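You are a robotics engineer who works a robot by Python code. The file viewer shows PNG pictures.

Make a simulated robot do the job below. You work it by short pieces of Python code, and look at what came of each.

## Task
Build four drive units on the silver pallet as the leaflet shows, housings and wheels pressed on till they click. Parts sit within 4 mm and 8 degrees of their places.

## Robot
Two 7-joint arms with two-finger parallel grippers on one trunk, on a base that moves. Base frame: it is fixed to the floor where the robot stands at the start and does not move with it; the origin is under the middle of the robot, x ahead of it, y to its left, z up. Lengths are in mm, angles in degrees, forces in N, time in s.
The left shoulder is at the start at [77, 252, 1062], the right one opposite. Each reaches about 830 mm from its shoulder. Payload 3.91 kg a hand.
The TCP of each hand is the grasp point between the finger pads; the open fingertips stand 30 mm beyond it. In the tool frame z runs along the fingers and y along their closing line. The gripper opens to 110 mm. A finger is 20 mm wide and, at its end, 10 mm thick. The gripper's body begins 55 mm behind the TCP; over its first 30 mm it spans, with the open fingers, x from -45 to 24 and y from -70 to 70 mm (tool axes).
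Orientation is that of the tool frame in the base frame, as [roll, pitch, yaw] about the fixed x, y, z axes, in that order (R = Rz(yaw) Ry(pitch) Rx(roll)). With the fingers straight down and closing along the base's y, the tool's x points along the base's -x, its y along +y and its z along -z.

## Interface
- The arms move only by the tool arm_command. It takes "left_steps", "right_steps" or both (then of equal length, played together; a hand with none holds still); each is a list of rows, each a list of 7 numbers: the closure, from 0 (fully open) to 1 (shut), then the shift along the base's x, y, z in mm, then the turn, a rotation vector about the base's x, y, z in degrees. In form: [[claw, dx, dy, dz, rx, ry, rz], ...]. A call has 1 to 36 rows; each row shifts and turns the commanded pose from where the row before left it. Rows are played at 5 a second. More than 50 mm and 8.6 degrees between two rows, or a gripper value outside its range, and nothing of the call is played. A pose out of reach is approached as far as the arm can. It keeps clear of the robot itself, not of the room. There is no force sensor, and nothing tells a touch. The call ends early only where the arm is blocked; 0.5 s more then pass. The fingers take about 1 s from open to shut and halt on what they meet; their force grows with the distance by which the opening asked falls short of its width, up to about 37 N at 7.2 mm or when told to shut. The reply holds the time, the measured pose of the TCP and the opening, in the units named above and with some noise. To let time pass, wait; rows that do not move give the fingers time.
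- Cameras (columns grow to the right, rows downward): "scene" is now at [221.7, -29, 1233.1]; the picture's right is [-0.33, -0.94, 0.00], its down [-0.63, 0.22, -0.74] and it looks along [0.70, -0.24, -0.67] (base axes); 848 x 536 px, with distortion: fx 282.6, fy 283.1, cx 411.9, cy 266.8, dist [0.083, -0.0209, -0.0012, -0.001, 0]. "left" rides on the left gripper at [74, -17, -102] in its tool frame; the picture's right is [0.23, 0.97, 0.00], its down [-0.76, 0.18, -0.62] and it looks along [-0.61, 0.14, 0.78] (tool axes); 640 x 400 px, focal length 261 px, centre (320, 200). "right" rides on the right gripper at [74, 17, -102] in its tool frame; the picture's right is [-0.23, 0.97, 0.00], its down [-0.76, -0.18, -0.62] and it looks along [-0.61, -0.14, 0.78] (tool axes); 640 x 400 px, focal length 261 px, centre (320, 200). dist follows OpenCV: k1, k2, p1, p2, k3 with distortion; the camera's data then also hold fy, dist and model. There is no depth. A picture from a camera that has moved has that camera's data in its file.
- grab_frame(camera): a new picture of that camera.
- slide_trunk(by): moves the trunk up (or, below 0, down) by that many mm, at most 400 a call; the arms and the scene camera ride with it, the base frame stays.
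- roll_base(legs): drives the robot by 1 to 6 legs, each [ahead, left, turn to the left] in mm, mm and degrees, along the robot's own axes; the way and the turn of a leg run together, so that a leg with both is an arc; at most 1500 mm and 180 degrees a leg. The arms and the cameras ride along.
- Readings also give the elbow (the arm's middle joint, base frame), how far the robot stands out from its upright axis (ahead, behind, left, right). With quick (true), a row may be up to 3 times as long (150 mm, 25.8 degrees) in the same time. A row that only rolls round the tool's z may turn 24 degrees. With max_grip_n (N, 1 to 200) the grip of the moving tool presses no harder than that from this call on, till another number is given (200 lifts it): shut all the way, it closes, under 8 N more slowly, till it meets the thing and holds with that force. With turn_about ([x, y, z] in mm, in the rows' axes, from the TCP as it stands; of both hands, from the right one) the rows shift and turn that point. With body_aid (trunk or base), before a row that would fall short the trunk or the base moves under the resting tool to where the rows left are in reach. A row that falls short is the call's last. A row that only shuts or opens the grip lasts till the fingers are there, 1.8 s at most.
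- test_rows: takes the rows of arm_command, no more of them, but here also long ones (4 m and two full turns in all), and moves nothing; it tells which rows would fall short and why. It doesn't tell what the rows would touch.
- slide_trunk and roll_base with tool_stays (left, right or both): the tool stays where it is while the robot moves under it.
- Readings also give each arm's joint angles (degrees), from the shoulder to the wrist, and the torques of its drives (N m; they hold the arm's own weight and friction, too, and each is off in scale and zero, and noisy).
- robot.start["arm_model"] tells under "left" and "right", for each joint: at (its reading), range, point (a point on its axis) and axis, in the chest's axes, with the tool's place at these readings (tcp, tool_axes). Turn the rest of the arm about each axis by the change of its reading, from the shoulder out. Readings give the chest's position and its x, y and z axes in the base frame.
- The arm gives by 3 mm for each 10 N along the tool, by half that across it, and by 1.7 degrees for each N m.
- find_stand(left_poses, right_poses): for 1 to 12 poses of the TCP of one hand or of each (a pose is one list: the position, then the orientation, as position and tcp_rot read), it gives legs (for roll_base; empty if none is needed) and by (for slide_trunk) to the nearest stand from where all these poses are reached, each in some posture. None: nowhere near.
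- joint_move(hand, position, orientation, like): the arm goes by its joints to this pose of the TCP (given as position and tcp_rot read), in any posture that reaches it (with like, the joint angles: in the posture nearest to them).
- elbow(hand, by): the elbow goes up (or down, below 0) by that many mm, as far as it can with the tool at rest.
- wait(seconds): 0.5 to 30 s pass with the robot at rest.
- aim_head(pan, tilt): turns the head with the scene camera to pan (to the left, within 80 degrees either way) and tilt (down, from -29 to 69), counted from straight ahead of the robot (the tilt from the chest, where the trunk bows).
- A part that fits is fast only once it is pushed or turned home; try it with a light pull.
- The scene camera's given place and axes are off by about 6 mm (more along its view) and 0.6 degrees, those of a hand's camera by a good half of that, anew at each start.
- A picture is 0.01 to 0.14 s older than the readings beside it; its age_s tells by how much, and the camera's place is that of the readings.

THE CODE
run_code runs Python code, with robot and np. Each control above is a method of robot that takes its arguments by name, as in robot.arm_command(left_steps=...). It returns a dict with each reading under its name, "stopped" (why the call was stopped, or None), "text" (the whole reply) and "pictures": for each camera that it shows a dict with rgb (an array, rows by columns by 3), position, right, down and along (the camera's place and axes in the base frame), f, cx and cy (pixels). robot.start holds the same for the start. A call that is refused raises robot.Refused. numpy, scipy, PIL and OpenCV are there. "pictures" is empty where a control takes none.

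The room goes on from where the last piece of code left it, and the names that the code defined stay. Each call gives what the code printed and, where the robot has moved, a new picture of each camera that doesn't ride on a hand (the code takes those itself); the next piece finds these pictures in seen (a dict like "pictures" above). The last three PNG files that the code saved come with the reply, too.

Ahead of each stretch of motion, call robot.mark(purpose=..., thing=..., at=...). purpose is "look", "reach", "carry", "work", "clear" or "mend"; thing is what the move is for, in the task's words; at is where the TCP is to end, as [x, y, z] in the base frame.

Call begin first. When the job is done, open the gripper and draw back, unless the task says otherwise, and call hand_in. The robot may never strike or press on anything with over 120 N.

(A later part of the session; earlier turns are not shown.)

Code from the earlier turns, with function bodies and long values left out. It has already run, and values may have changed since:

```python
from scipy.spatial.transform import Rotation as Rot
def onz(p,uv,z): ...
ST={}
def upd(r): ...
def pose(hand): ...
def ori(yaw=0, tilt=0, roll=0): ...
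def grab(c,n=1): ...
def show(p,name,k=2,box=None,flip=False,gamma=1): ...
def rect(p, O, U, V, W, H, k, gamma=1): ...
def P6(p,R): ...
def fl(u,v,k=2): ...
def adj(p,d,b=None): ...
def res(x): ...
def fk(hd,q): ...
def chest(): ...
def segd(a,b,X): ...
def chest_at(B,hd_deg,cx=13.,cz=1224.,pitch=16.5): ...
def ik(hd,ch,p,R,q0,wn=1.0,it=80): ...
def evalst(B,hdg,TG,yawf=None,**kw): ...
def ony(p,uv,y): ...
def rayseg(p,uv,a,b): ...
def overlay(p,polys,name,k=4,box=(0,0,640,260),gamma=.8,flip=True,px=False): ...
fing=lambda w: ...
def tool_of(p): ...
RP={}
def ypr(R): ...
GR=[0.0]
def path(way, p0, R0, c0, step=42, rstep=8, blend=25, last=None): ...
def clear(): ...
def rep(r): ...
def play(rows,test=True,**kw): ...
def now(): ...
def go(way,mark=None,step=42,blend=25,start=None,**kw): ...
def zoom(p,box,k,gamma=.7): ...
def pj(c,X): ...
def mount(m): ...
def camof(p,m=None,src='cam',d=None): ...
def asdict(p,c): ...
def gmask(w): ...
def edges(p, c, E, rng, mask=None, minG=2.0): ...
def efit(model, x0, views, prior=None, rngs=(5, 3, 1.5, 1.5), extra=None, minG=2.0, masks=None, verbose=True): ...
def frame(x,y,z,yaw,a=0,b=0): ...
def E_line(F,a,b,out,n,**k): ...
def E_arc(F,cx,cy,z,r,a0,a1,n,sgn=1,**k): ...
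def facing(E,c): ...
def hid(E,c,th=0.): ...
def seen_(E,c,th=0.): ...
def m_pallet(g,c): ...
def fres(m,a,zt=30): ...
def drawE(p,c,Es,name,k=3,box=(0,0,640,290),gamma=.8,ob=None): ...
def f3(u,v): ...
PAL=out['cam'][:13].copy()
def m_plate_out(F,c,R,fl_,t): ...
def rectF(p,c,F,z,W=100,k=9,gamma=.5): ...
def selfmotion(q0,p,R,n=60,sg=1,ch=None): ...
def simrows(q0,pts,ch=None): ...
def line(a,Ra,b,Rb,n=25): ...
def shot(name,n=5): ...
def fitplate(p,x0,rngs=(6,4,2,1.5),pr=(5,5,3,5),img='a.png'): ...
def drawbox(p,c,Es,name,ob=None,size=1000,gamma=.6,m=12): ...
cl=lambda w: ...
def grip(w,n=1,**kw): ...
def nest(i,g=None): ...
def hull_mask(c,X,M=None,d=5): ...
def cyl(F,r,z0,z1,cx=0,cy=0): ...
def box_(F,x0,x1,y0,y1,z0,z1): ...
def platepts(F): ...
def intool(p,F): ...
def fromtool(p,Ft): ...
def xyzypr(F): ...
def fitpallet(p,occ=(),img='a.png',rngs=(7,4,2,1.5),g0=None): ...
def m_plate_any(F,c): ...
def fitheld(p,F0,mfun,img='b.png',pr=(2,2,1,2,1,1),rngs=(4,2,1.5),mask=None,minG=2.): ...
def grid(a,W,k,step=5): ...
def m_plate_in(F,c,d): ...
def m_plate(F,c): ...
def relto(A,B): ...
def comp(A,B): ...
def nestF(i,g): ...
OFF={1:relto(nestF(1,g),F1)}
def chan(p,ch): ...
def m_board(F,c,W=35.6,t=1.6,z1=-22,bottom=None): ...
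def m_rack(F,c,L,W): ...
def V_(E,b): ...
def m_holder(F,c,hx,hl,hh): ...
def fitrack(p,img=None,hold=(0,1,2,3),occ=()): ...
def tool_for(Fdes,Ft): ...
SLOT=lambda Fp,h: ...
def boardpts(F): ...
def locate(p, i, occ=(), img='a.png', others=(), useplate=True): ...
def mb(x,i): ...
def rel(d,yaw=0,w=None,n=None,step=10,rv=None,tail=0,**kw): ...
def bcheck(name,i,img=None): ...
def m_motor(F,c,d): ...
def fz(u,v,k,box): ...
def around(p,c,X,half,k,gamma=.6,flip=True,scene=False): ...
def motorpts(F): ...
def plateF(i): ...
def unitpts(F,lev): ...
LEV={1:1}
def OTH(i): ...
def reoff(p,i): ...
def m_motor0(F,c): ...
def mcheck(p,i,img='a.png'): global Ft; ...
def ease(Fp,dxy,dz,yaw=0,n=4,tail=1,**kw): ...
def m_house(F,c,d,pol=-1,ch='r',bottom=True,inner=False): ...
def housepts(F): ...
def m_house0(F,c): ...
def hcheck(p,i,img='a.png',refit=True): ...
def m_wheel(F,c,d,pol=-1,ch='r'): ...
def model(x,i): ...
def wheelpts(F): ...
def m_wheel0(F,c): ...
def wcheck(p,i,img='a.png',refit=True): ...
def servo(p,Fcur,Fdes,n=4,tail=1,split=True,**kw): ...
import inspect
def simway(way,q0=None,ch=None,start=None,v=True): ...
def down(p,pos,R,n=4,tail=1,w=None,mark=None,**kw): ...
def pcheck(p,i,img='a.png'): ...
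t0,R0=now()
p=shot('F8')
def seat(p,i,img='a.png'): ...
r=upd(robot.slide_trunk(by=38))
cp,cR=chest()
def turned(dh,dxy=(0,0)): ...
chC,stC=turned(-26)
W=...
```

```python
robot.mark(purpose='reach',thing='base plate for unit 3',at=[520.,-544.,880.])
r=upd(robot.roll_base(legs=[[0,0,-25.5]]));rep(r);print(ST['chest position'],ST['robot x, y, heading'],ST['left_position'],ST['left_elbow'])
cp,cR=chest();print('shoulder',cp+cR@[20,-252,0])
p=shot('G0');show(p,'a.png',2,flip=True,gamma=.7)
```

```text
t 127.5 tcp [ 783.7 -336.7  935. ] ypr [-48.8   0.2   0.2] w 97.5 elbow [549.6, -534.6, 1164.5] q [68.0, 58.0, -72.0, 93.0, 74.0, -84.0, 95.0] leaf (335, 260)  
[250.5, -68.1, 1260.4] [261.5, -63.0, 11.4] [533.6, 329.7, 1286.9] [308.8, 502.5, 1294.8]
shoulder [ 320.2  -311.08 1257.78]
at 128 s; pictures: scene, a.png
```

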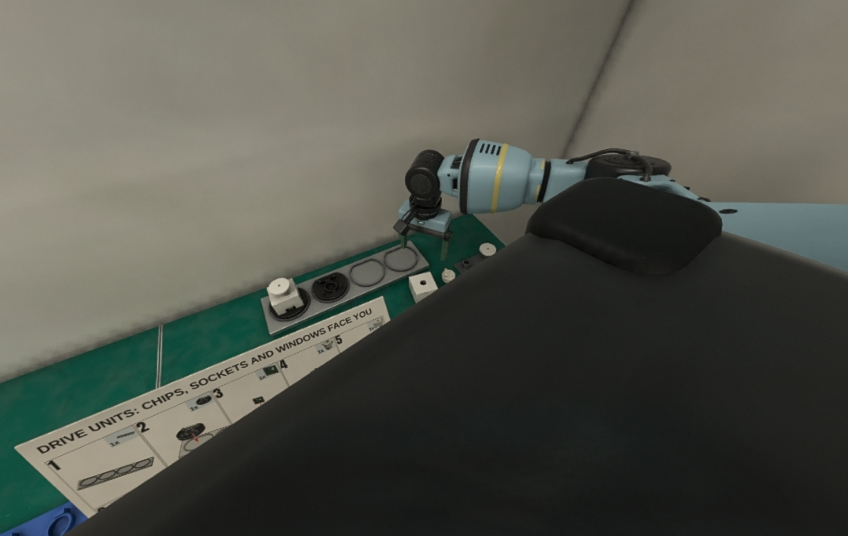

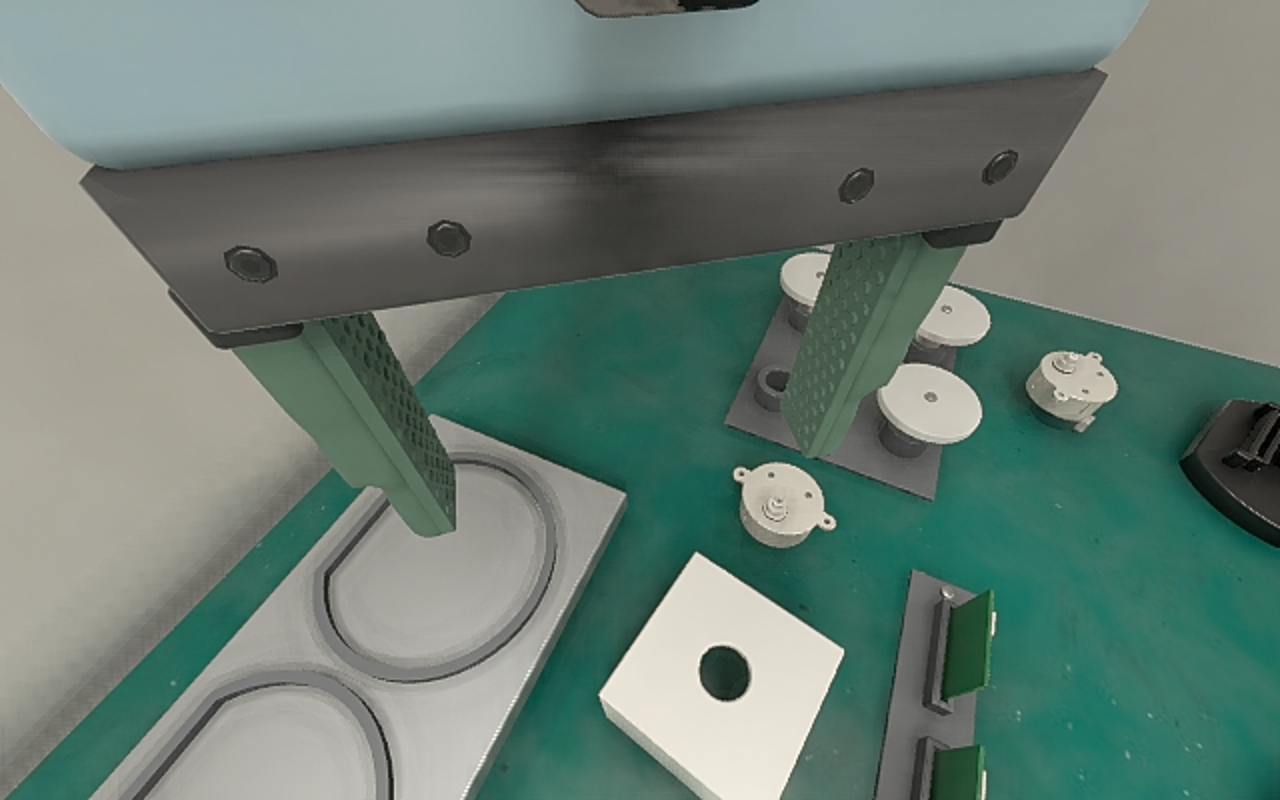

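```python
r=go([([570,-505,915],ori(-52),cl(100)),([520,-544,875],ori(-52),cl(100))],mark=('reach','base plate for unit 3'),blend=30)
p=shot('G1');x=fitplate(p,[520,-544,809.5,-25],pr=(10,10,1.5,12),rngs=(12,8,4,2,1.5));XB=x
show(p,'b.png',2,flip=True,gamma=.7)
```

```text
t 130.1 tcp [ 523.4 -546.2  874.4] ypr [-52.2  -0.    0. ] w 100.7 elbow [347.3, -639.9, 1301.9] q [47.0, 106.0, -90.0, 122.0, 71.0, -41.0, 88.0] leaf (362, 385)  
n [87] med 0.11 in 0.99
plate [ 522.22 -536.61  809.5   -23.25] [0.07 0.09 0.18 0.46]
at 130 s; pictures: scene, a.png, b.png
```

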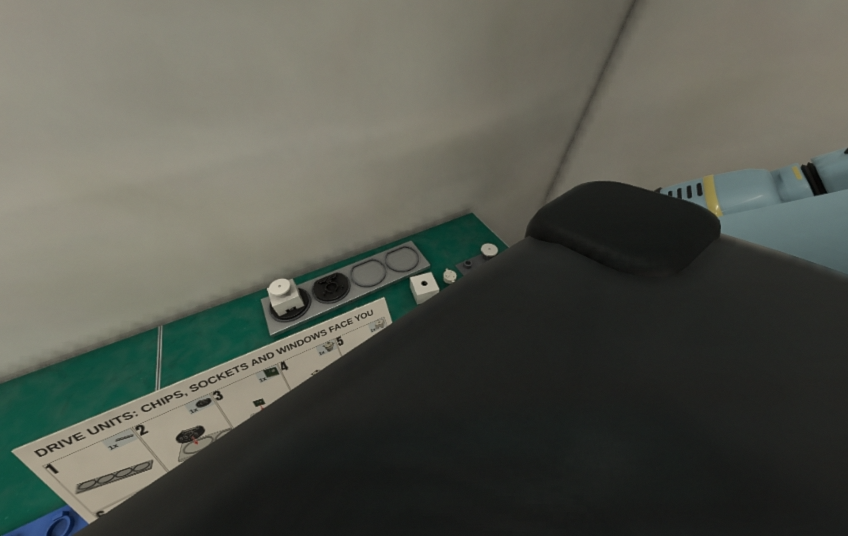

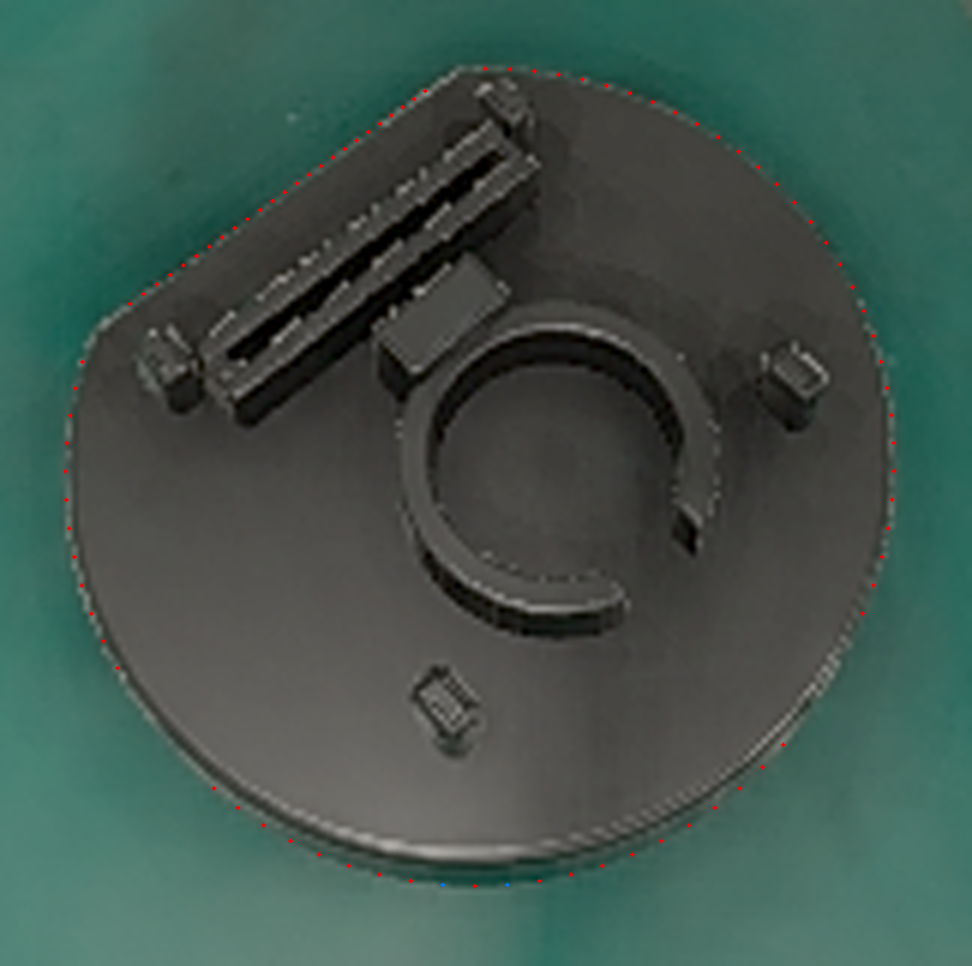

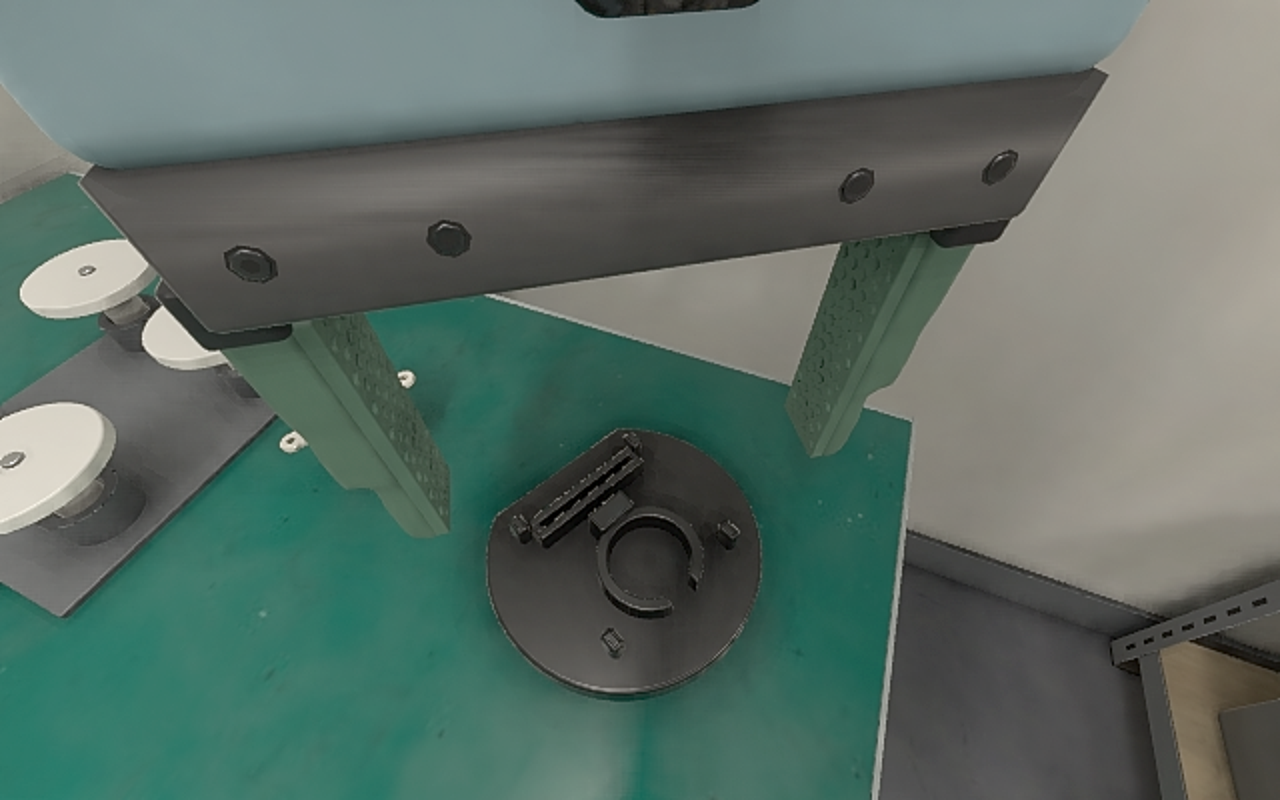

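```python
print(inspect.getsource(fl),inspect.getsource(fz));print('shelf post foot',onz(p,(639.5-1115/2,399.5-655/2),0),onz(p,(639.5-1115/2,399.5-655/2),300))
r=down(p,[XB[0]-.5,XB[1]+.3,XB[2]+26],ori(-50.5),mark=('reach','base plate for unit 3'))
p=shot('G2');x=fitplate(p,XB,pr=(3,3,1.5,1),rngs=(4,2,1.5),img=None);print(xyzypr(intool(p,frame(*x))))
```

```text
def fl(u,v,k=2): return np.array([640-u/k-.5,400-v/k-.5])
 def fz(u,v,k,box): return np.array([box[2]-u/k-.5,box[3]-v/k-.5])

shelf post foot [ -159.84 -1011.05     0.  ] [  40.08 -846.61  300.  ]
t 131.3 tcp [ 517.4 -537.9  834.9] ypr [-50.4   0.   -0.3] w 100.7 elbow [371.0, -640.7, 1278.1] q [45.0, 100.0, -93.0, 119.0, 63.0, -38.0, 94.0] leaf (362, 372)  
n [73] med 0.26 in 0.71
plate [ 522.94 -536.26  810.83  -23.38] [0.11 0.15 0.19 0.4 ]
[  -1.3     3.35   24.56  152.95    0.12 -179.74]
at 131 s; pictures: scene
```

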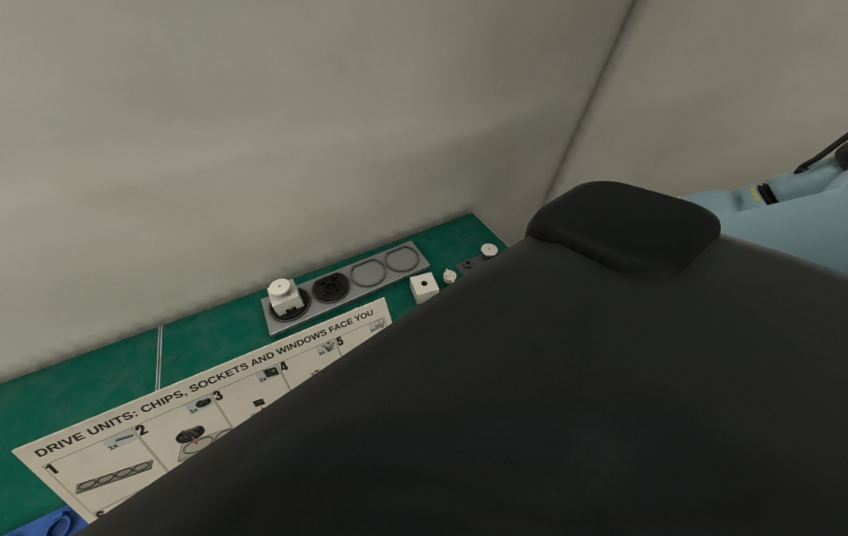

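```python
x=fitplate(p,x,pr=(3,3,1.5,1),rngs=(4,3,2,1.5),img='a.png');print(xyzypr(intool(p,frame(*x))))
F=fitheld(p,frame(*x),m_plate,None,pr=(1.5,1.5,2,1,.7,.7),rngs=(3,2,1.5),minG=1.);print(xyzypr(intool(p,F)))
```

```text
n [98] med 0.14 in 0.91
plate [ 523.7  -538.2   809.06  -23.37] [0.07 0.08 0.13 0.4 ]
[  -3.28    2.71   26.33  152.93    0.12 -179.74]
n [148] med 0.21 in 0.91
part [ 523.98 -538.77  807.76  -23.32    0.71    0.27] [0.09 0.12 0.2  0.31 0.2  0.2 ]
[  -3.9     2.57   27.63  152.88   -0.59 -179.47]
at 131 s; pictures: a.png
```

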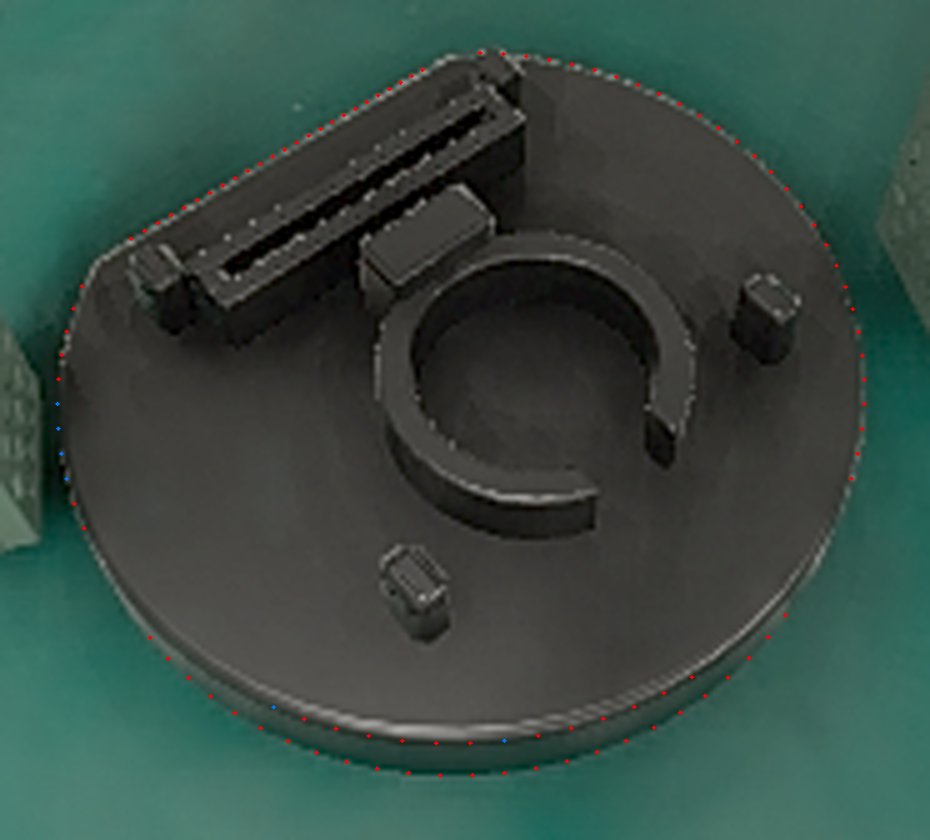

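```python
CUM=np.array([520,-544,875.]);HIST=[tool_of(RP['G1'])[0]-CUM]
CUM=CUM+np.array([XB[0]-.5,XB[1]+.3,XB[2]+26])-tool_of(RP['G1'])[0];HIST.append(tool_of(RP['G2'])[0]-CUM);HIST.append(np.zeros(3));print(HIST)
def play(rows,test=True,free=True,**kw):
    global CUM
    if test:
        t=robot.test_rows(right_steps=rows[:36])['text']
        if 'every row' not in t: print('NOT PLAYED:',t);return None
    for i in range(0,len(rows),36):
        r=upd(robot.arm_command(right_steps=rows[i:i+36],**kw))
        if r['stopped']:break
    GR[0]=rows[-1][0];d=np.array(rows)[:,1:4].sum(0);CUM=CUM+d;rep(r)
    m=np.mean([now()[0] for i in range(4)],0)
    if r['stopped']:HIST[:]=[m-CUM]
    elif free and np.linalg.norm(d)>8:HIST.append(m-CUM)
    play.dev=m-cmdpos();print('   dev',play.dev.round(1));return r
def cmdpos(): return CUM+np.mean(HIST[-10:],0)
def go(way,mark=None,step=42,blend=25,start=None,last=None,tail=0,**kw):
    p,R=start or (cmdpos(),now()[1])
    way=[(w[0],w[1] if len(w)>1 and w[1] is not None else R,w[2] if len(w)>2 else GR[0]) for w in way]
    if mark: robot.mark(purpose=mark[0],thing=mark[1],at=[float(v) for v in way[-1][0]])
    rows=path(way,p,R,GR[0],step=step,blend=blend,last=last)
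    return play(rows+[[rows[-1][0],0,0,0,0,0,0]]*tail,**kw)
t,R=tool_of(p);d=R.apply([-2.6,2.7,1.0]);print(d)
r=play([[cl(97),*d.tolist(),0,0,0],[cl(95),0,0,0,0,0,0],[cl(78),0,0,0,0,0,0]],test=False)
p=shot('G3');F=fitheld(p,frame(*x),m_plate,'a.png',pr=(2,2,2,1,.7,.7),rngs=(4,3,2,1.5),minG=1.);print(xyzypr(intool(p,F)))
F=fitheld(p,frame(*F[0],xyzypr(F)[3]),m_plate,None,pr=(2,2,2,1,.02,.02),rngs=(2,1.5),minG=1.);Ft=intool(p,F);print(xyzypr(Ft))
```

```text
[array([ 2.87, -0.71, -0.52]), array([ 0.77, -1.71, -0.62]), array([0., 0., 0.])]
[ 3.73 -0.29 -1.01]
t 132.3 tcp [ 523.6 -537.7  835.5] ypr [-50.4   0.   -0.3] w 88.4 elbow [372.4, -639.2, 1275.1] q [45.0, 99.0, -93.0, 118.0, 64.0, -39.0, 93.0] leaf (362, 371)  
   dev [0.5 1.  0.1]
n [134] med 0.23 in 0.95
part [ 524.54 -536.98  808.54  -23.18    0.78    0.2 ] [0.08 0.15 0.22 0.32 0.21 0.22]
[  -1.11   -0.44   26.19  152.86   -0.71 -179.45]
n [133] med 0.29 in 0.80
part [ 524.6  -537.34  807.95  -23.19    0.      0.  ] [0.08 0.11 0.17 0.37 0.02 0.02]
[  -1.42   -0.62   26.77  152.87    0.07 -179.65]
at 132 s; pictures: scene, a.png
```

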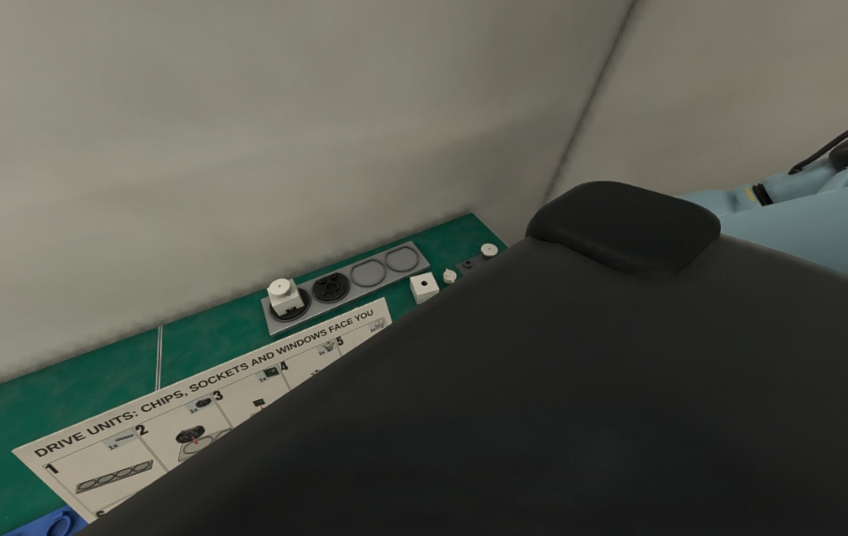

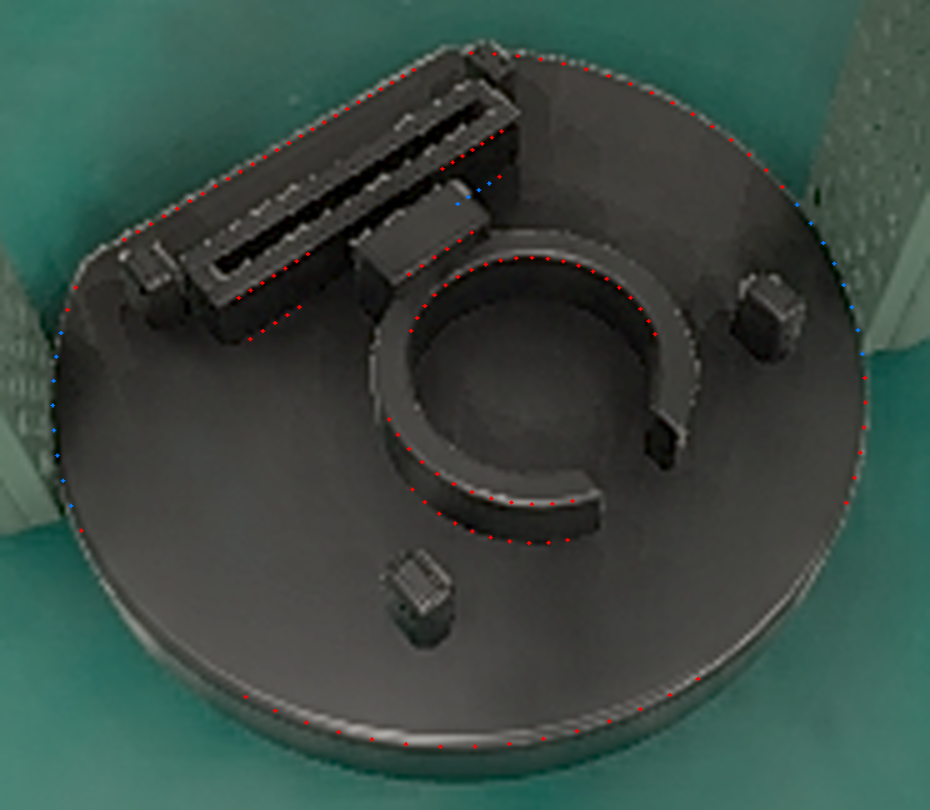

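```python
Ft=frame(-0.85,-0.47,26.1,152.87,0.05,-179.7)
N=nestF(3,PAL);t,R=tool_for(comp(N,frame(0.3,0,10.7+18,0)),Ft);print(t,ypr(R))
t0,R0=tool_of(p)
r=go([(t0+[3,3,70],R0),([700,-360,925],ori(-35)),([t[0],t[1],t[2]+42],R),(t,R)],mark=('carry','base plate for unit 3'),blend=25,last=.2,tail=1)
p=shot('G4');F_=fitheld(p,fromtool(p,Ft),m_plate,None,pr=(1,1,1,1,.7,.7),rngs=(3,2,1.5),minG=1.);print(xyzypr(intool(p,F_)))
F,N,e=pcheck(p,3)
```

```text
[ 857.14 -197.6   869.13] [-23.71   0.09  -0.29]
t 135.8 tcp [ 852.9 -197.4  870.4] ypr [-23.7  -0.   -0.1] w 88.4 elbow [615.9, -388.1, 1124.4] q [71.0, 28.0, -75.0, 62.0, 68.0, -80.0, 68.0] leaf (222, 187)  
   dev [-2.6  0.8  0.8]
n [132] med 0.19 in 0.89
part [ 854.61 -197.41  844.04    2.95    0.74    0.22] [0.11 0.11 0.2  0.31 0.21 0.22]
[  -1.16   -0.45   26.09  153.22   -0.79 -179.68]
n [90] med 0.07 in 0.97
pallet [ 851.55 -147.63  811.8     3.32   -0.05   -0.01] [0.24 0.17 0.23 0.08 0.1  0.12]
plate top in nest frame [-3.08  3.09 32.24 -0.02 -0.1   0.21] torque [20.37, 2.15, 6.75, 2.26, 0.0, 0.19, 0.13]
at 136 s; pictures: scene, a.png
```

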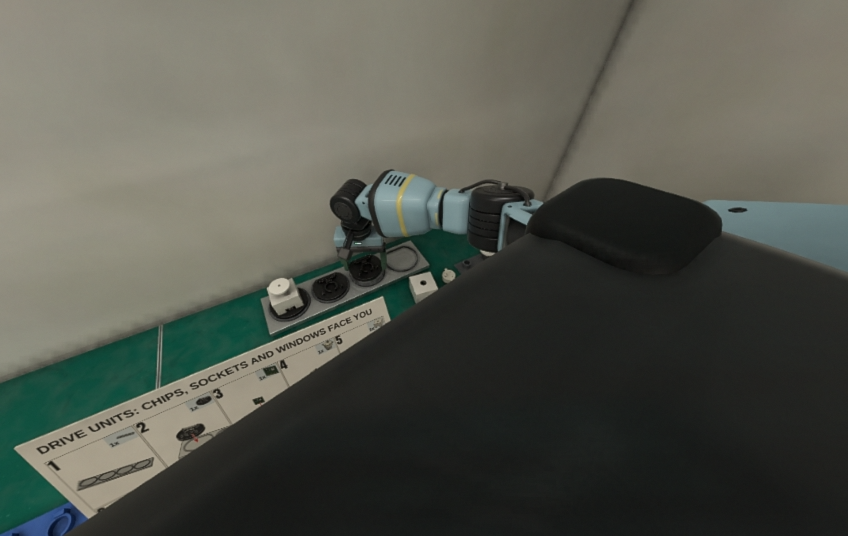

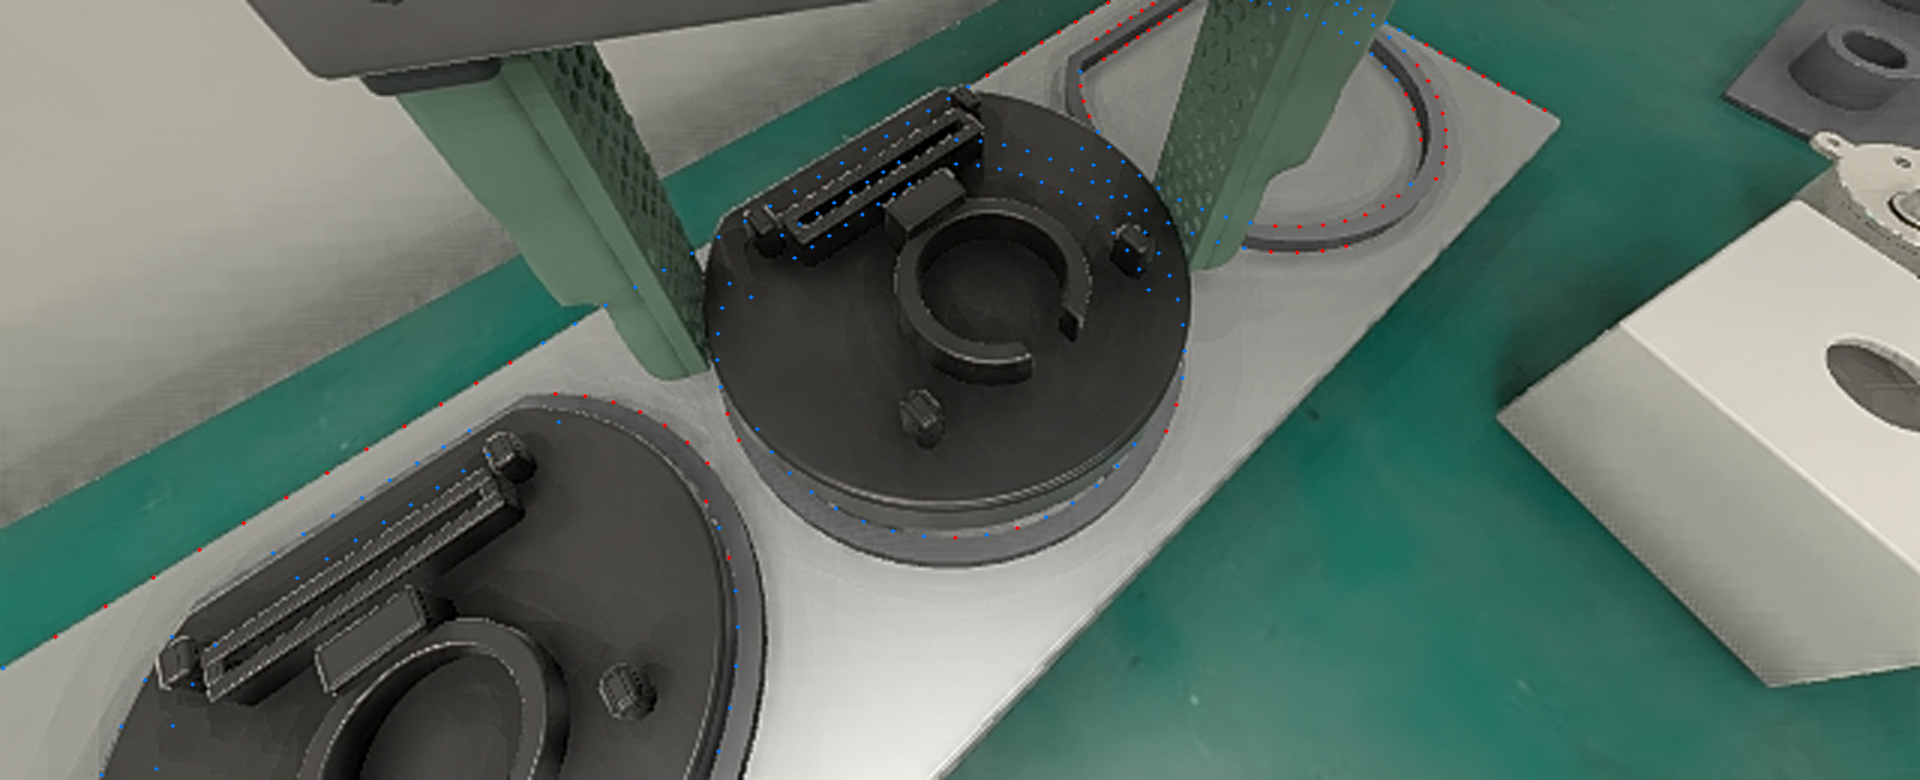

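```python
r=ease(N,[2.0,-2.6],18.0-e[2],n=4)
p=shot('G5');F,N,e=pcheck(p,3,None)
```

```text
t 137.0 tcp [ 858.7 -200.8  856. ] ypr [-23.7  -0.   -0.1] w 88.4 elbow [618.1, -377.5, 1119.3] q [70.0, 27.0, -75.0, 58.0, 68.0, -78.0, 65.0] leaf (214, 184)  
   dev [-0.2 -0.1  1.1]
n [115] med 0.08 in 0.96
pallet [ 851.32 -147.55  814.65    3.37   -0.01   -0.01] [0.13 0.1  0.15 0.06 0.07 0.11]
plate top in nest frame [ 1.3  -0.66 15.77 -0.17 -0.05  0.17] torque [20.31, 1.75, 6.36, 2.0, -0.01, 0.21, 0.11]
at 137 s; pictures: scene
```

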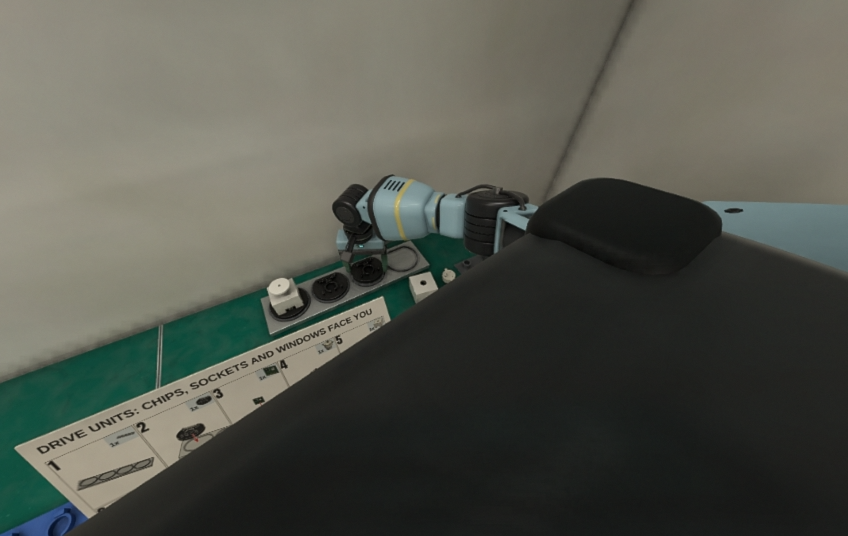

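```python
d=N[1]@[-1.1,.55,0]
r=play([[GR[0],d[0]*.8,d[1]*.8,0,0,0,0],[GR[0],d[0]*.2,d[1]*.2,-.6,0,0,0],[GR[0],0,0,-1.8,0,0,0],[GR[0],0,0,-1.7,0,0,0],[GR[0],0,0,0,0,0,0]])
p=shot('G6');F,N,e=pcheck(p,3,None)
```

```text
t 138.2 tcp [ 855.7 -200.3  851.1] ypr [-23.7  -0.   -0.1] w 88.4 elbow [612.9, -375.9, 1116.2] q [69.0, 27.0, -75.0, 58.0, 68.0, -78.0, 66.0] leaf (213, 182)  
   dev [-0.7 -0.2  0.3]
n [93] med 0.06 in 0.98
pallet [ 851.35 -148.15  814.23    3.32   -0.06   -0.02] [0.18 0.11 0.16 0.07 0.07 0.11]
plate top in nest frame [-0.17  0.44 11.27 -0.11 -0.07  0.21] torque [19.93, 2.1, 6.47, 2.17, 0.12, 0.13, 0.12]
at 138 s; pictures: scene
```

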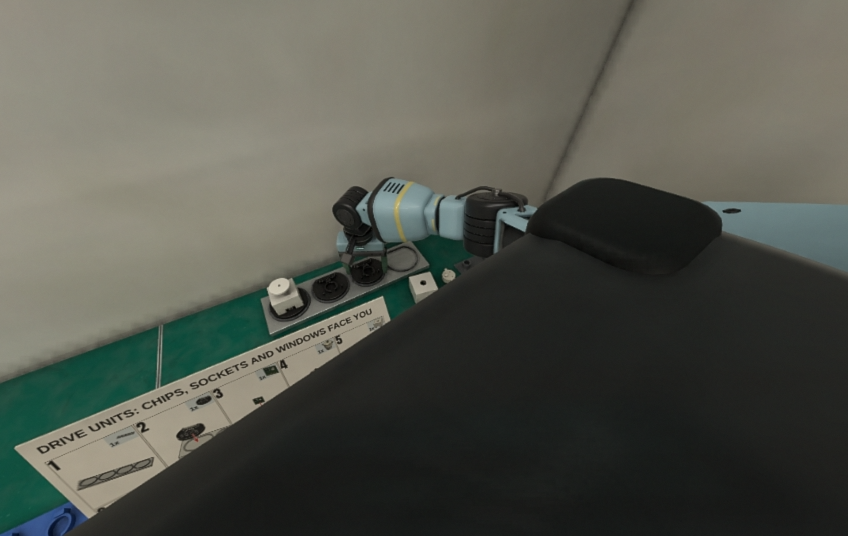

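```python
t0,R0=now();robot.mark(purpose='clear',thing='base plate for unit 3',at=[float(t0[0]),float(t0[1]),900.])
r=play([[cl(97),0,0,0,0,0,0]],test=False)
p=shot('G7');OFF[3]=frame(0,0,10.7,0);LEV[3]=0;o=seat(p,3,None)
if abs(o[2]-10.7)<.5 and np.abs(o[:2]).max()<1.5:
    OFF[3]=frame(o[0],o[1],10.7,o[3]*.7)
    r=go([([t0[0],t0[1],895],ori(-24),cl(97)),([760,-265,915],ori(25),cl(100)),([570,-350,905],ori(112),cl(100)),([508,-354,868],ori(122),cl(100))],mark=('reach','base plate for unit 4'),blend=20,last=.25,tail=1)
    p=shot('H1');x=fitplate(p,[508,-354,809.5,149],pr=(10,10,1.5,12),rngs=(12,8,4,3,2,1.5));XB=x
    show(p,'b.png',2,flip=True,gamma=.7)
```

```text
t 138.8 tcp [ 855.6 -200.4  851.1] ypr [-23.7  -0.   -0.1] w 97.3 elbow [613.7, -380.2, 1114.0] q [69.0, 27.0, -75.0, 58.0, 68.0, -78.0, 66.0] leaf (213, 182)  
   dev [-0.8 -0.3  0.3]
n [92] med 0.08 in 0.97
pallet [ 851.33 -148.07  814.22    3.31   -0.04    0.01] [0.18 0.11 0.16 0.07 0.08 0.12]
n [144] med 0.21 in 0.88
part [ 857.39 -200.47  825.17    2.79    0.78   -0.02] [0.11 0.1  0.19 0.31 0.21 0.23]
free fit [ 0.06  0.17 10.95 -0.52  0.78 -0.02]
n [142] med 0.35 in 0.80
part [ 857.55 -200.58  824.94    2.98    0.02    0.01] [0.08 0.09 0.12 0.35 0.05 0.05]
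flat fit [ 0.21  0.05 10.72 -0.33  0.02  0.01]
t 143.4 tcp [ 508.7 -354.5  870.3] ypr [122.   -0.1  -0.4] w 100.4 elbow [435.9, -617.2, 1204.3] q [53.0, 82.0, -94.0, 140.0, 46.0, -66.0, -43.0] leaf (365, 201)  
   dev [1.4 2.2 0.4]
n [84] med 0.09 in 0.93
plate [ 511.09 -349.29  809.22  150.67] [0.08 0.12 0.19 0.45]
at 143 s; pictures: scene, a.png, b.png
```

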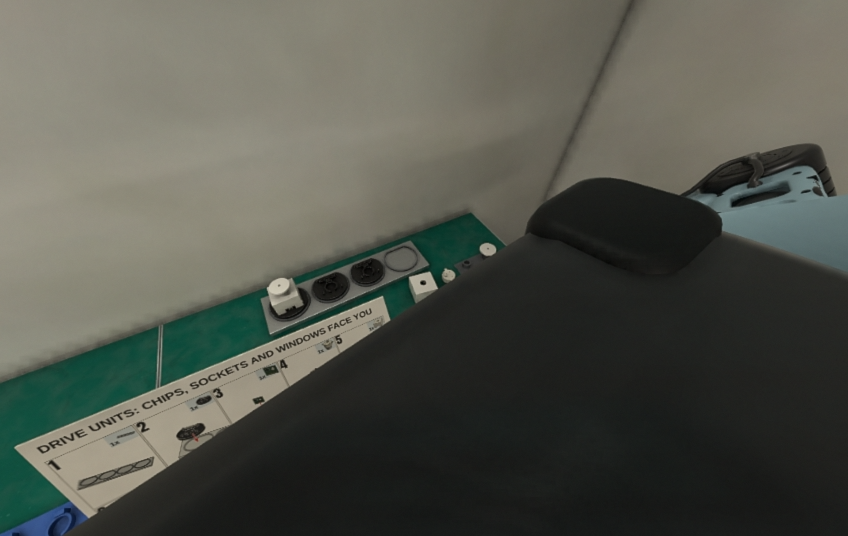

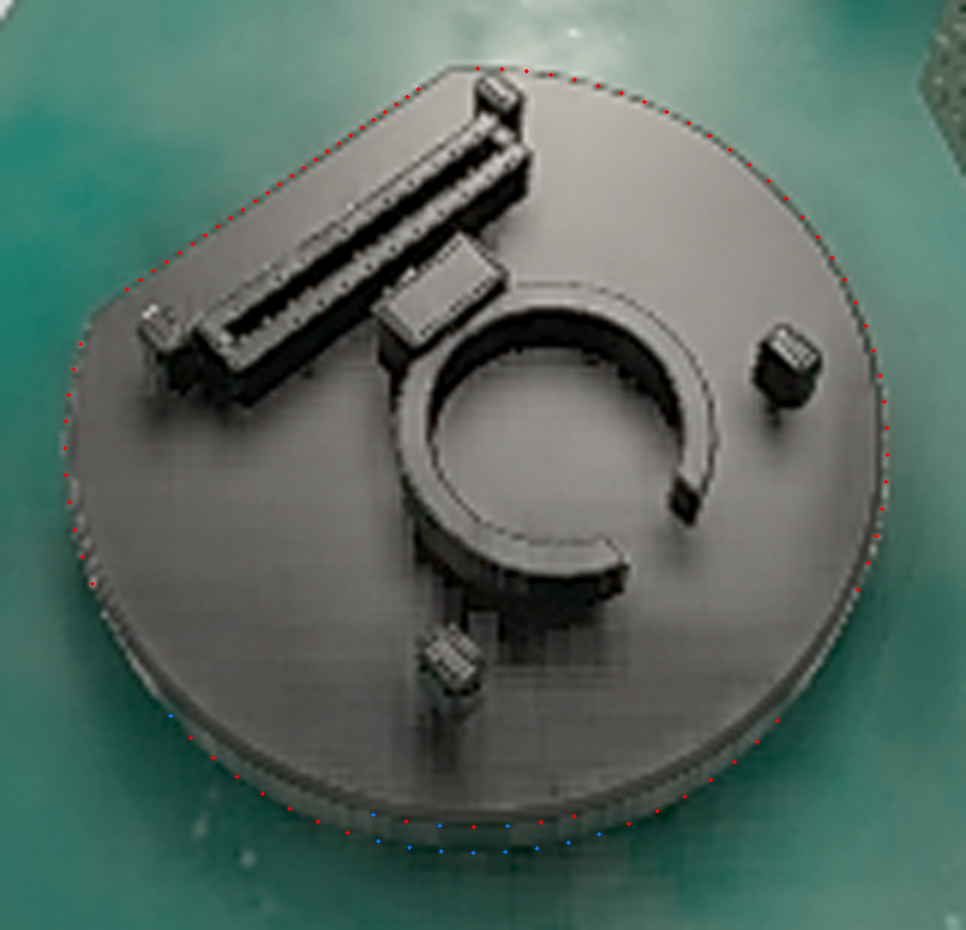

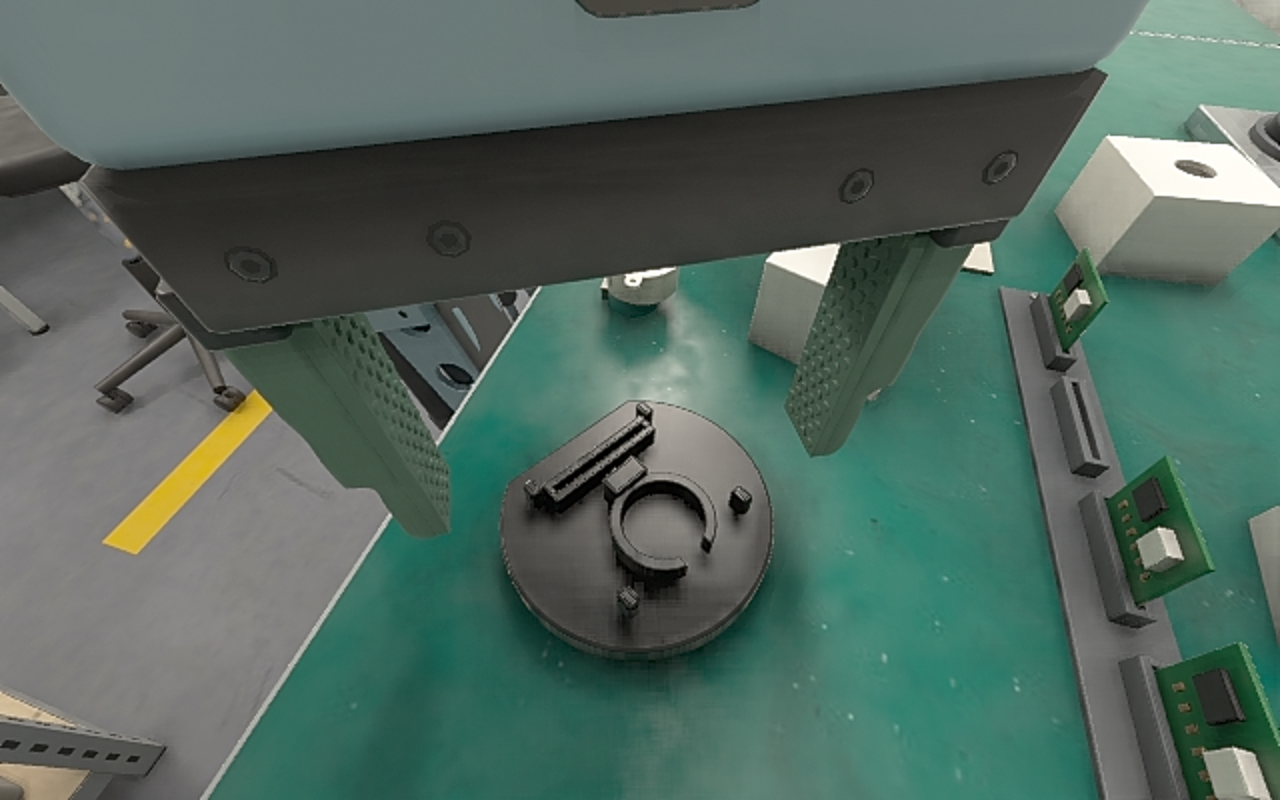

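```python
def down(p,pos,R,n=4,tail=1,w=None,mark=None,k=.85,**kw):
    t,R0=tool_of(p);d=np.array(pos,float)-t+k*(t-cmdpos());rv=(R*R0.inv()).as_rotvec(degrees=True);c=GR[0] if w is None else cl(w)
    if mark: robot.mark(purpose=mark[0],thing=mark[1],at=[float(v) for v in pos])
    m=max(2,int(np.ceil(np.linalg.norm(rv)/7.5)),int(np.ceil(np.linalg.norm(d[:2])/25)));n=max(n,m+2)
    a=np.r_[[.65,.35] if m==2 else np.ones(m)/m,np.zeros(n-m)];b=np.r_[np.ones(n)];b[0]=.6;b[-1]=.45;b/=b.sum()
    rows=[[c,d[0]*u,d[1]*u,d[2]*v,*(rv*u)] for u,v in zip(a,b)]+[[c,0,0,0,0,0,0]]*tail
    return play([[float(v) for v in r] for r in rows],**kw)
r=down(p,[XB[0],XB[1],XB[2]+25.8],ori(123),mark=('reach','base plate for unit 4'))
p=shot('H2');x=fitplate(p,XB,pr=(3,3,1.5,1),rngs=(6,4,3,2,1.5));print(xyzypr(intool(p,frame(*x))))
```

```text
t 144.8 tcp [ 510.8 -351.   835.7] ypr [123.   -0.    0.3] w 100.4 elbow [448.9, -608.5, 1183.2] q [54.0, 78.0, -99.0, 134.0, 43.0, -63.0, -42.0] leaf (364, 190)  
   dev [-0.2  0.2  1. ]
n [92] med 0.12 in 0.89
plate [ 510.06 -349.88  809.78  150.9 ] [0.07 0.09 0.13 0.38]
[  0.14   0.59  26.39 152.17  -0.19 179.85]
at 145 s; pictures: scene, a.png
```

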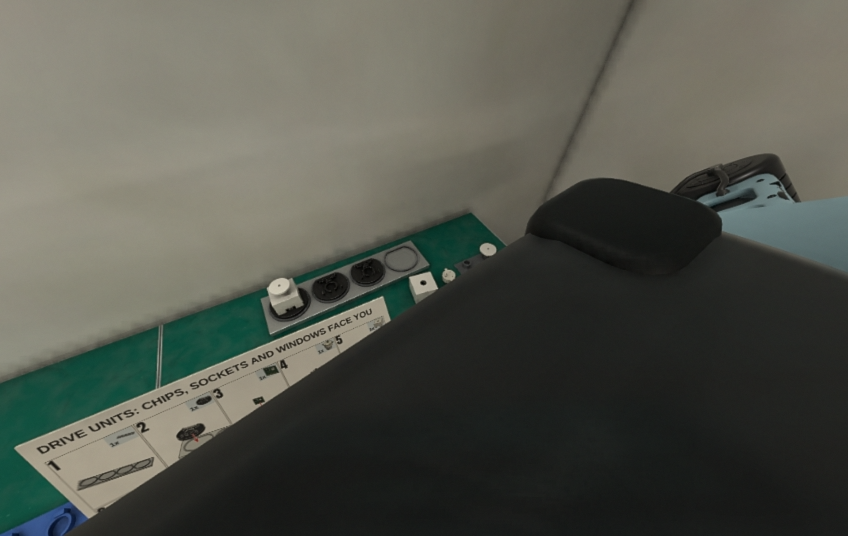

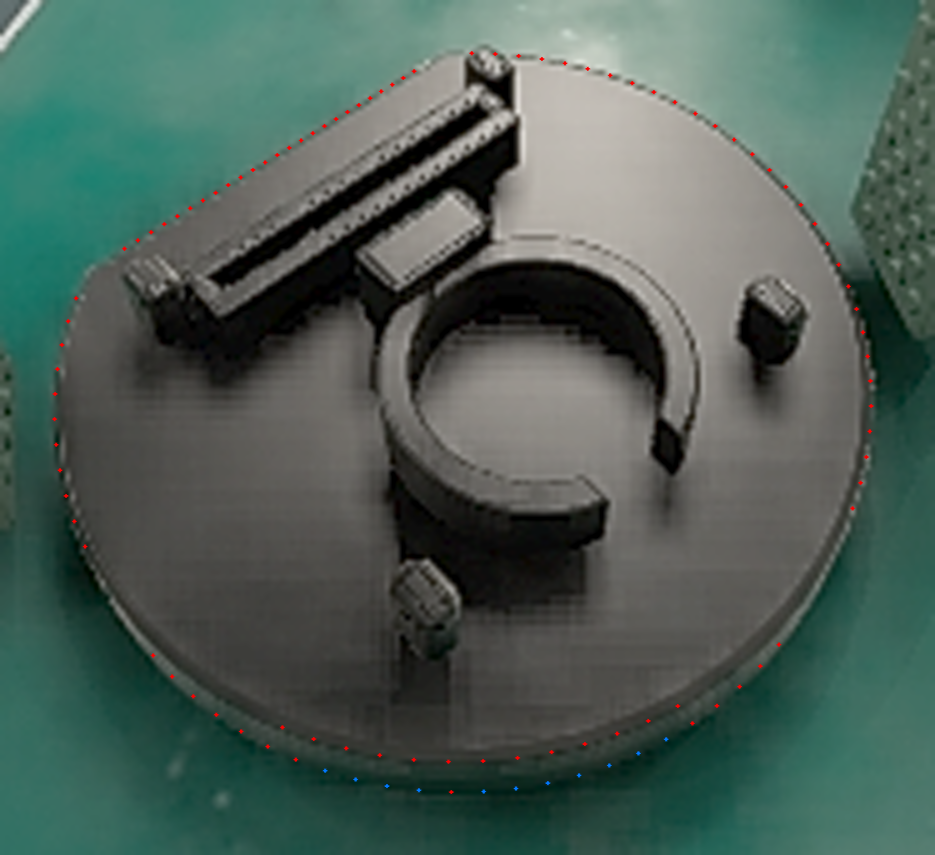

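```python
r=grip(78)
p=shot('H3');F=fitheld(p,frame(*x),m_plate,None,pr=(2,2,2,1,.7,.7),rngs=(3,2,1.5),minG=1.);y=xyzypr(intool(p,F));print(y)
x=fitplate(p,xyzypr(F)[:4],pr=(2,2,1.5,1),rngs=(3,2,1.5),img=None);Ft=intool(p,frame(*x));print(xyzypr(Ft))
N=nestF(4,PAL);t,R=tool_for(comp(N,frame(0,-1.5,10.7+18,0)),Ft);print(t,ypr(R))
t0,R0=tool_of(p)
r=go([(t0+[3,-1,36],R0),([575,-360,905],ori(100)),([780,-325,918],ori(10)),([t[0],t[1],t[2]+38],R),(t,R)],mark=('carry','base plate for unit 4'),blend=20,last=.2,tail=1)
p=shot('H4');F_=fitheld(p,fromtool(p,Ft),m_plate,None,pr=(1,1,1,1,.7,.7),rngs=(3,2,1.5),minG=1.);print(xyzypr(intool(p,F_)))
F,N,e=pcheck(p,4)
```

```text
t 145.4 tcp [ 510.9 -351.   835.8] ypr [123.   -0.    0.3] w 88.1 elbow [448.9, -608.5, 1183.2] q [54.0, 78.0, -99.0, 134.0, 43.0, -63.0, -42.0] leaf (364, 190)  
   dev [-0.2  0.2  1.1]
n [122] med 0.17 in 0.92
part [ 510.78 -349.31  810.57  151.41    0.59    0.3 ] [0.09 0.15 0.23 0.26 0.23 0.2 ]
[   0.06   -0.28   25.62  151.67   -0.81 -179.85]
n [72] med 0.16 in 0.90
plate [ 510.8  -349.07  809.57  150.97] [0.1  0.11 0.17 0.38]
[ -0.13  -0.43  26.62 152.11  -0.22 179.85]
[ 863.78 -305.14  869.65] [-24.47   0.12   0.24]
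t 150.5 tcp [ 861.8 -306.6  868. ] ypr [-24.5   0.1   0.4] w 88.1 elbow [596.1, -449.1, 1138.4] q [70.0, 40.0, -76.0, 63.0, 73.0, -77.0, 58.0] leaf (274, 252)  
   dev [-1.5 -0.5 -1.9]
n [132] med 0.19 in 0.89
part [ 862.37 -306.06  840.55    3.2     0.89    0.41] [0.11 0.1  0.2  0.3  0.21 0.22]
[  -0.34   -0.33   26.98  152.28   -1.24 -179.86]
n [49] med 0.07 in 0.94
pallet [ 851.32 -147.74  812.27    3.37   -0.      0.  ] [0.42 0.17 0.22 0.13 0.13 0.14]
plate top in nest frame [-1.48 -0.17 28.63 -0.01 -0.13  0.11] torque [19.29, 3.39, 6.89, 1.67, 0.04, 0.08, 0.1]
at 150 s; pictures: scene, a.png
```

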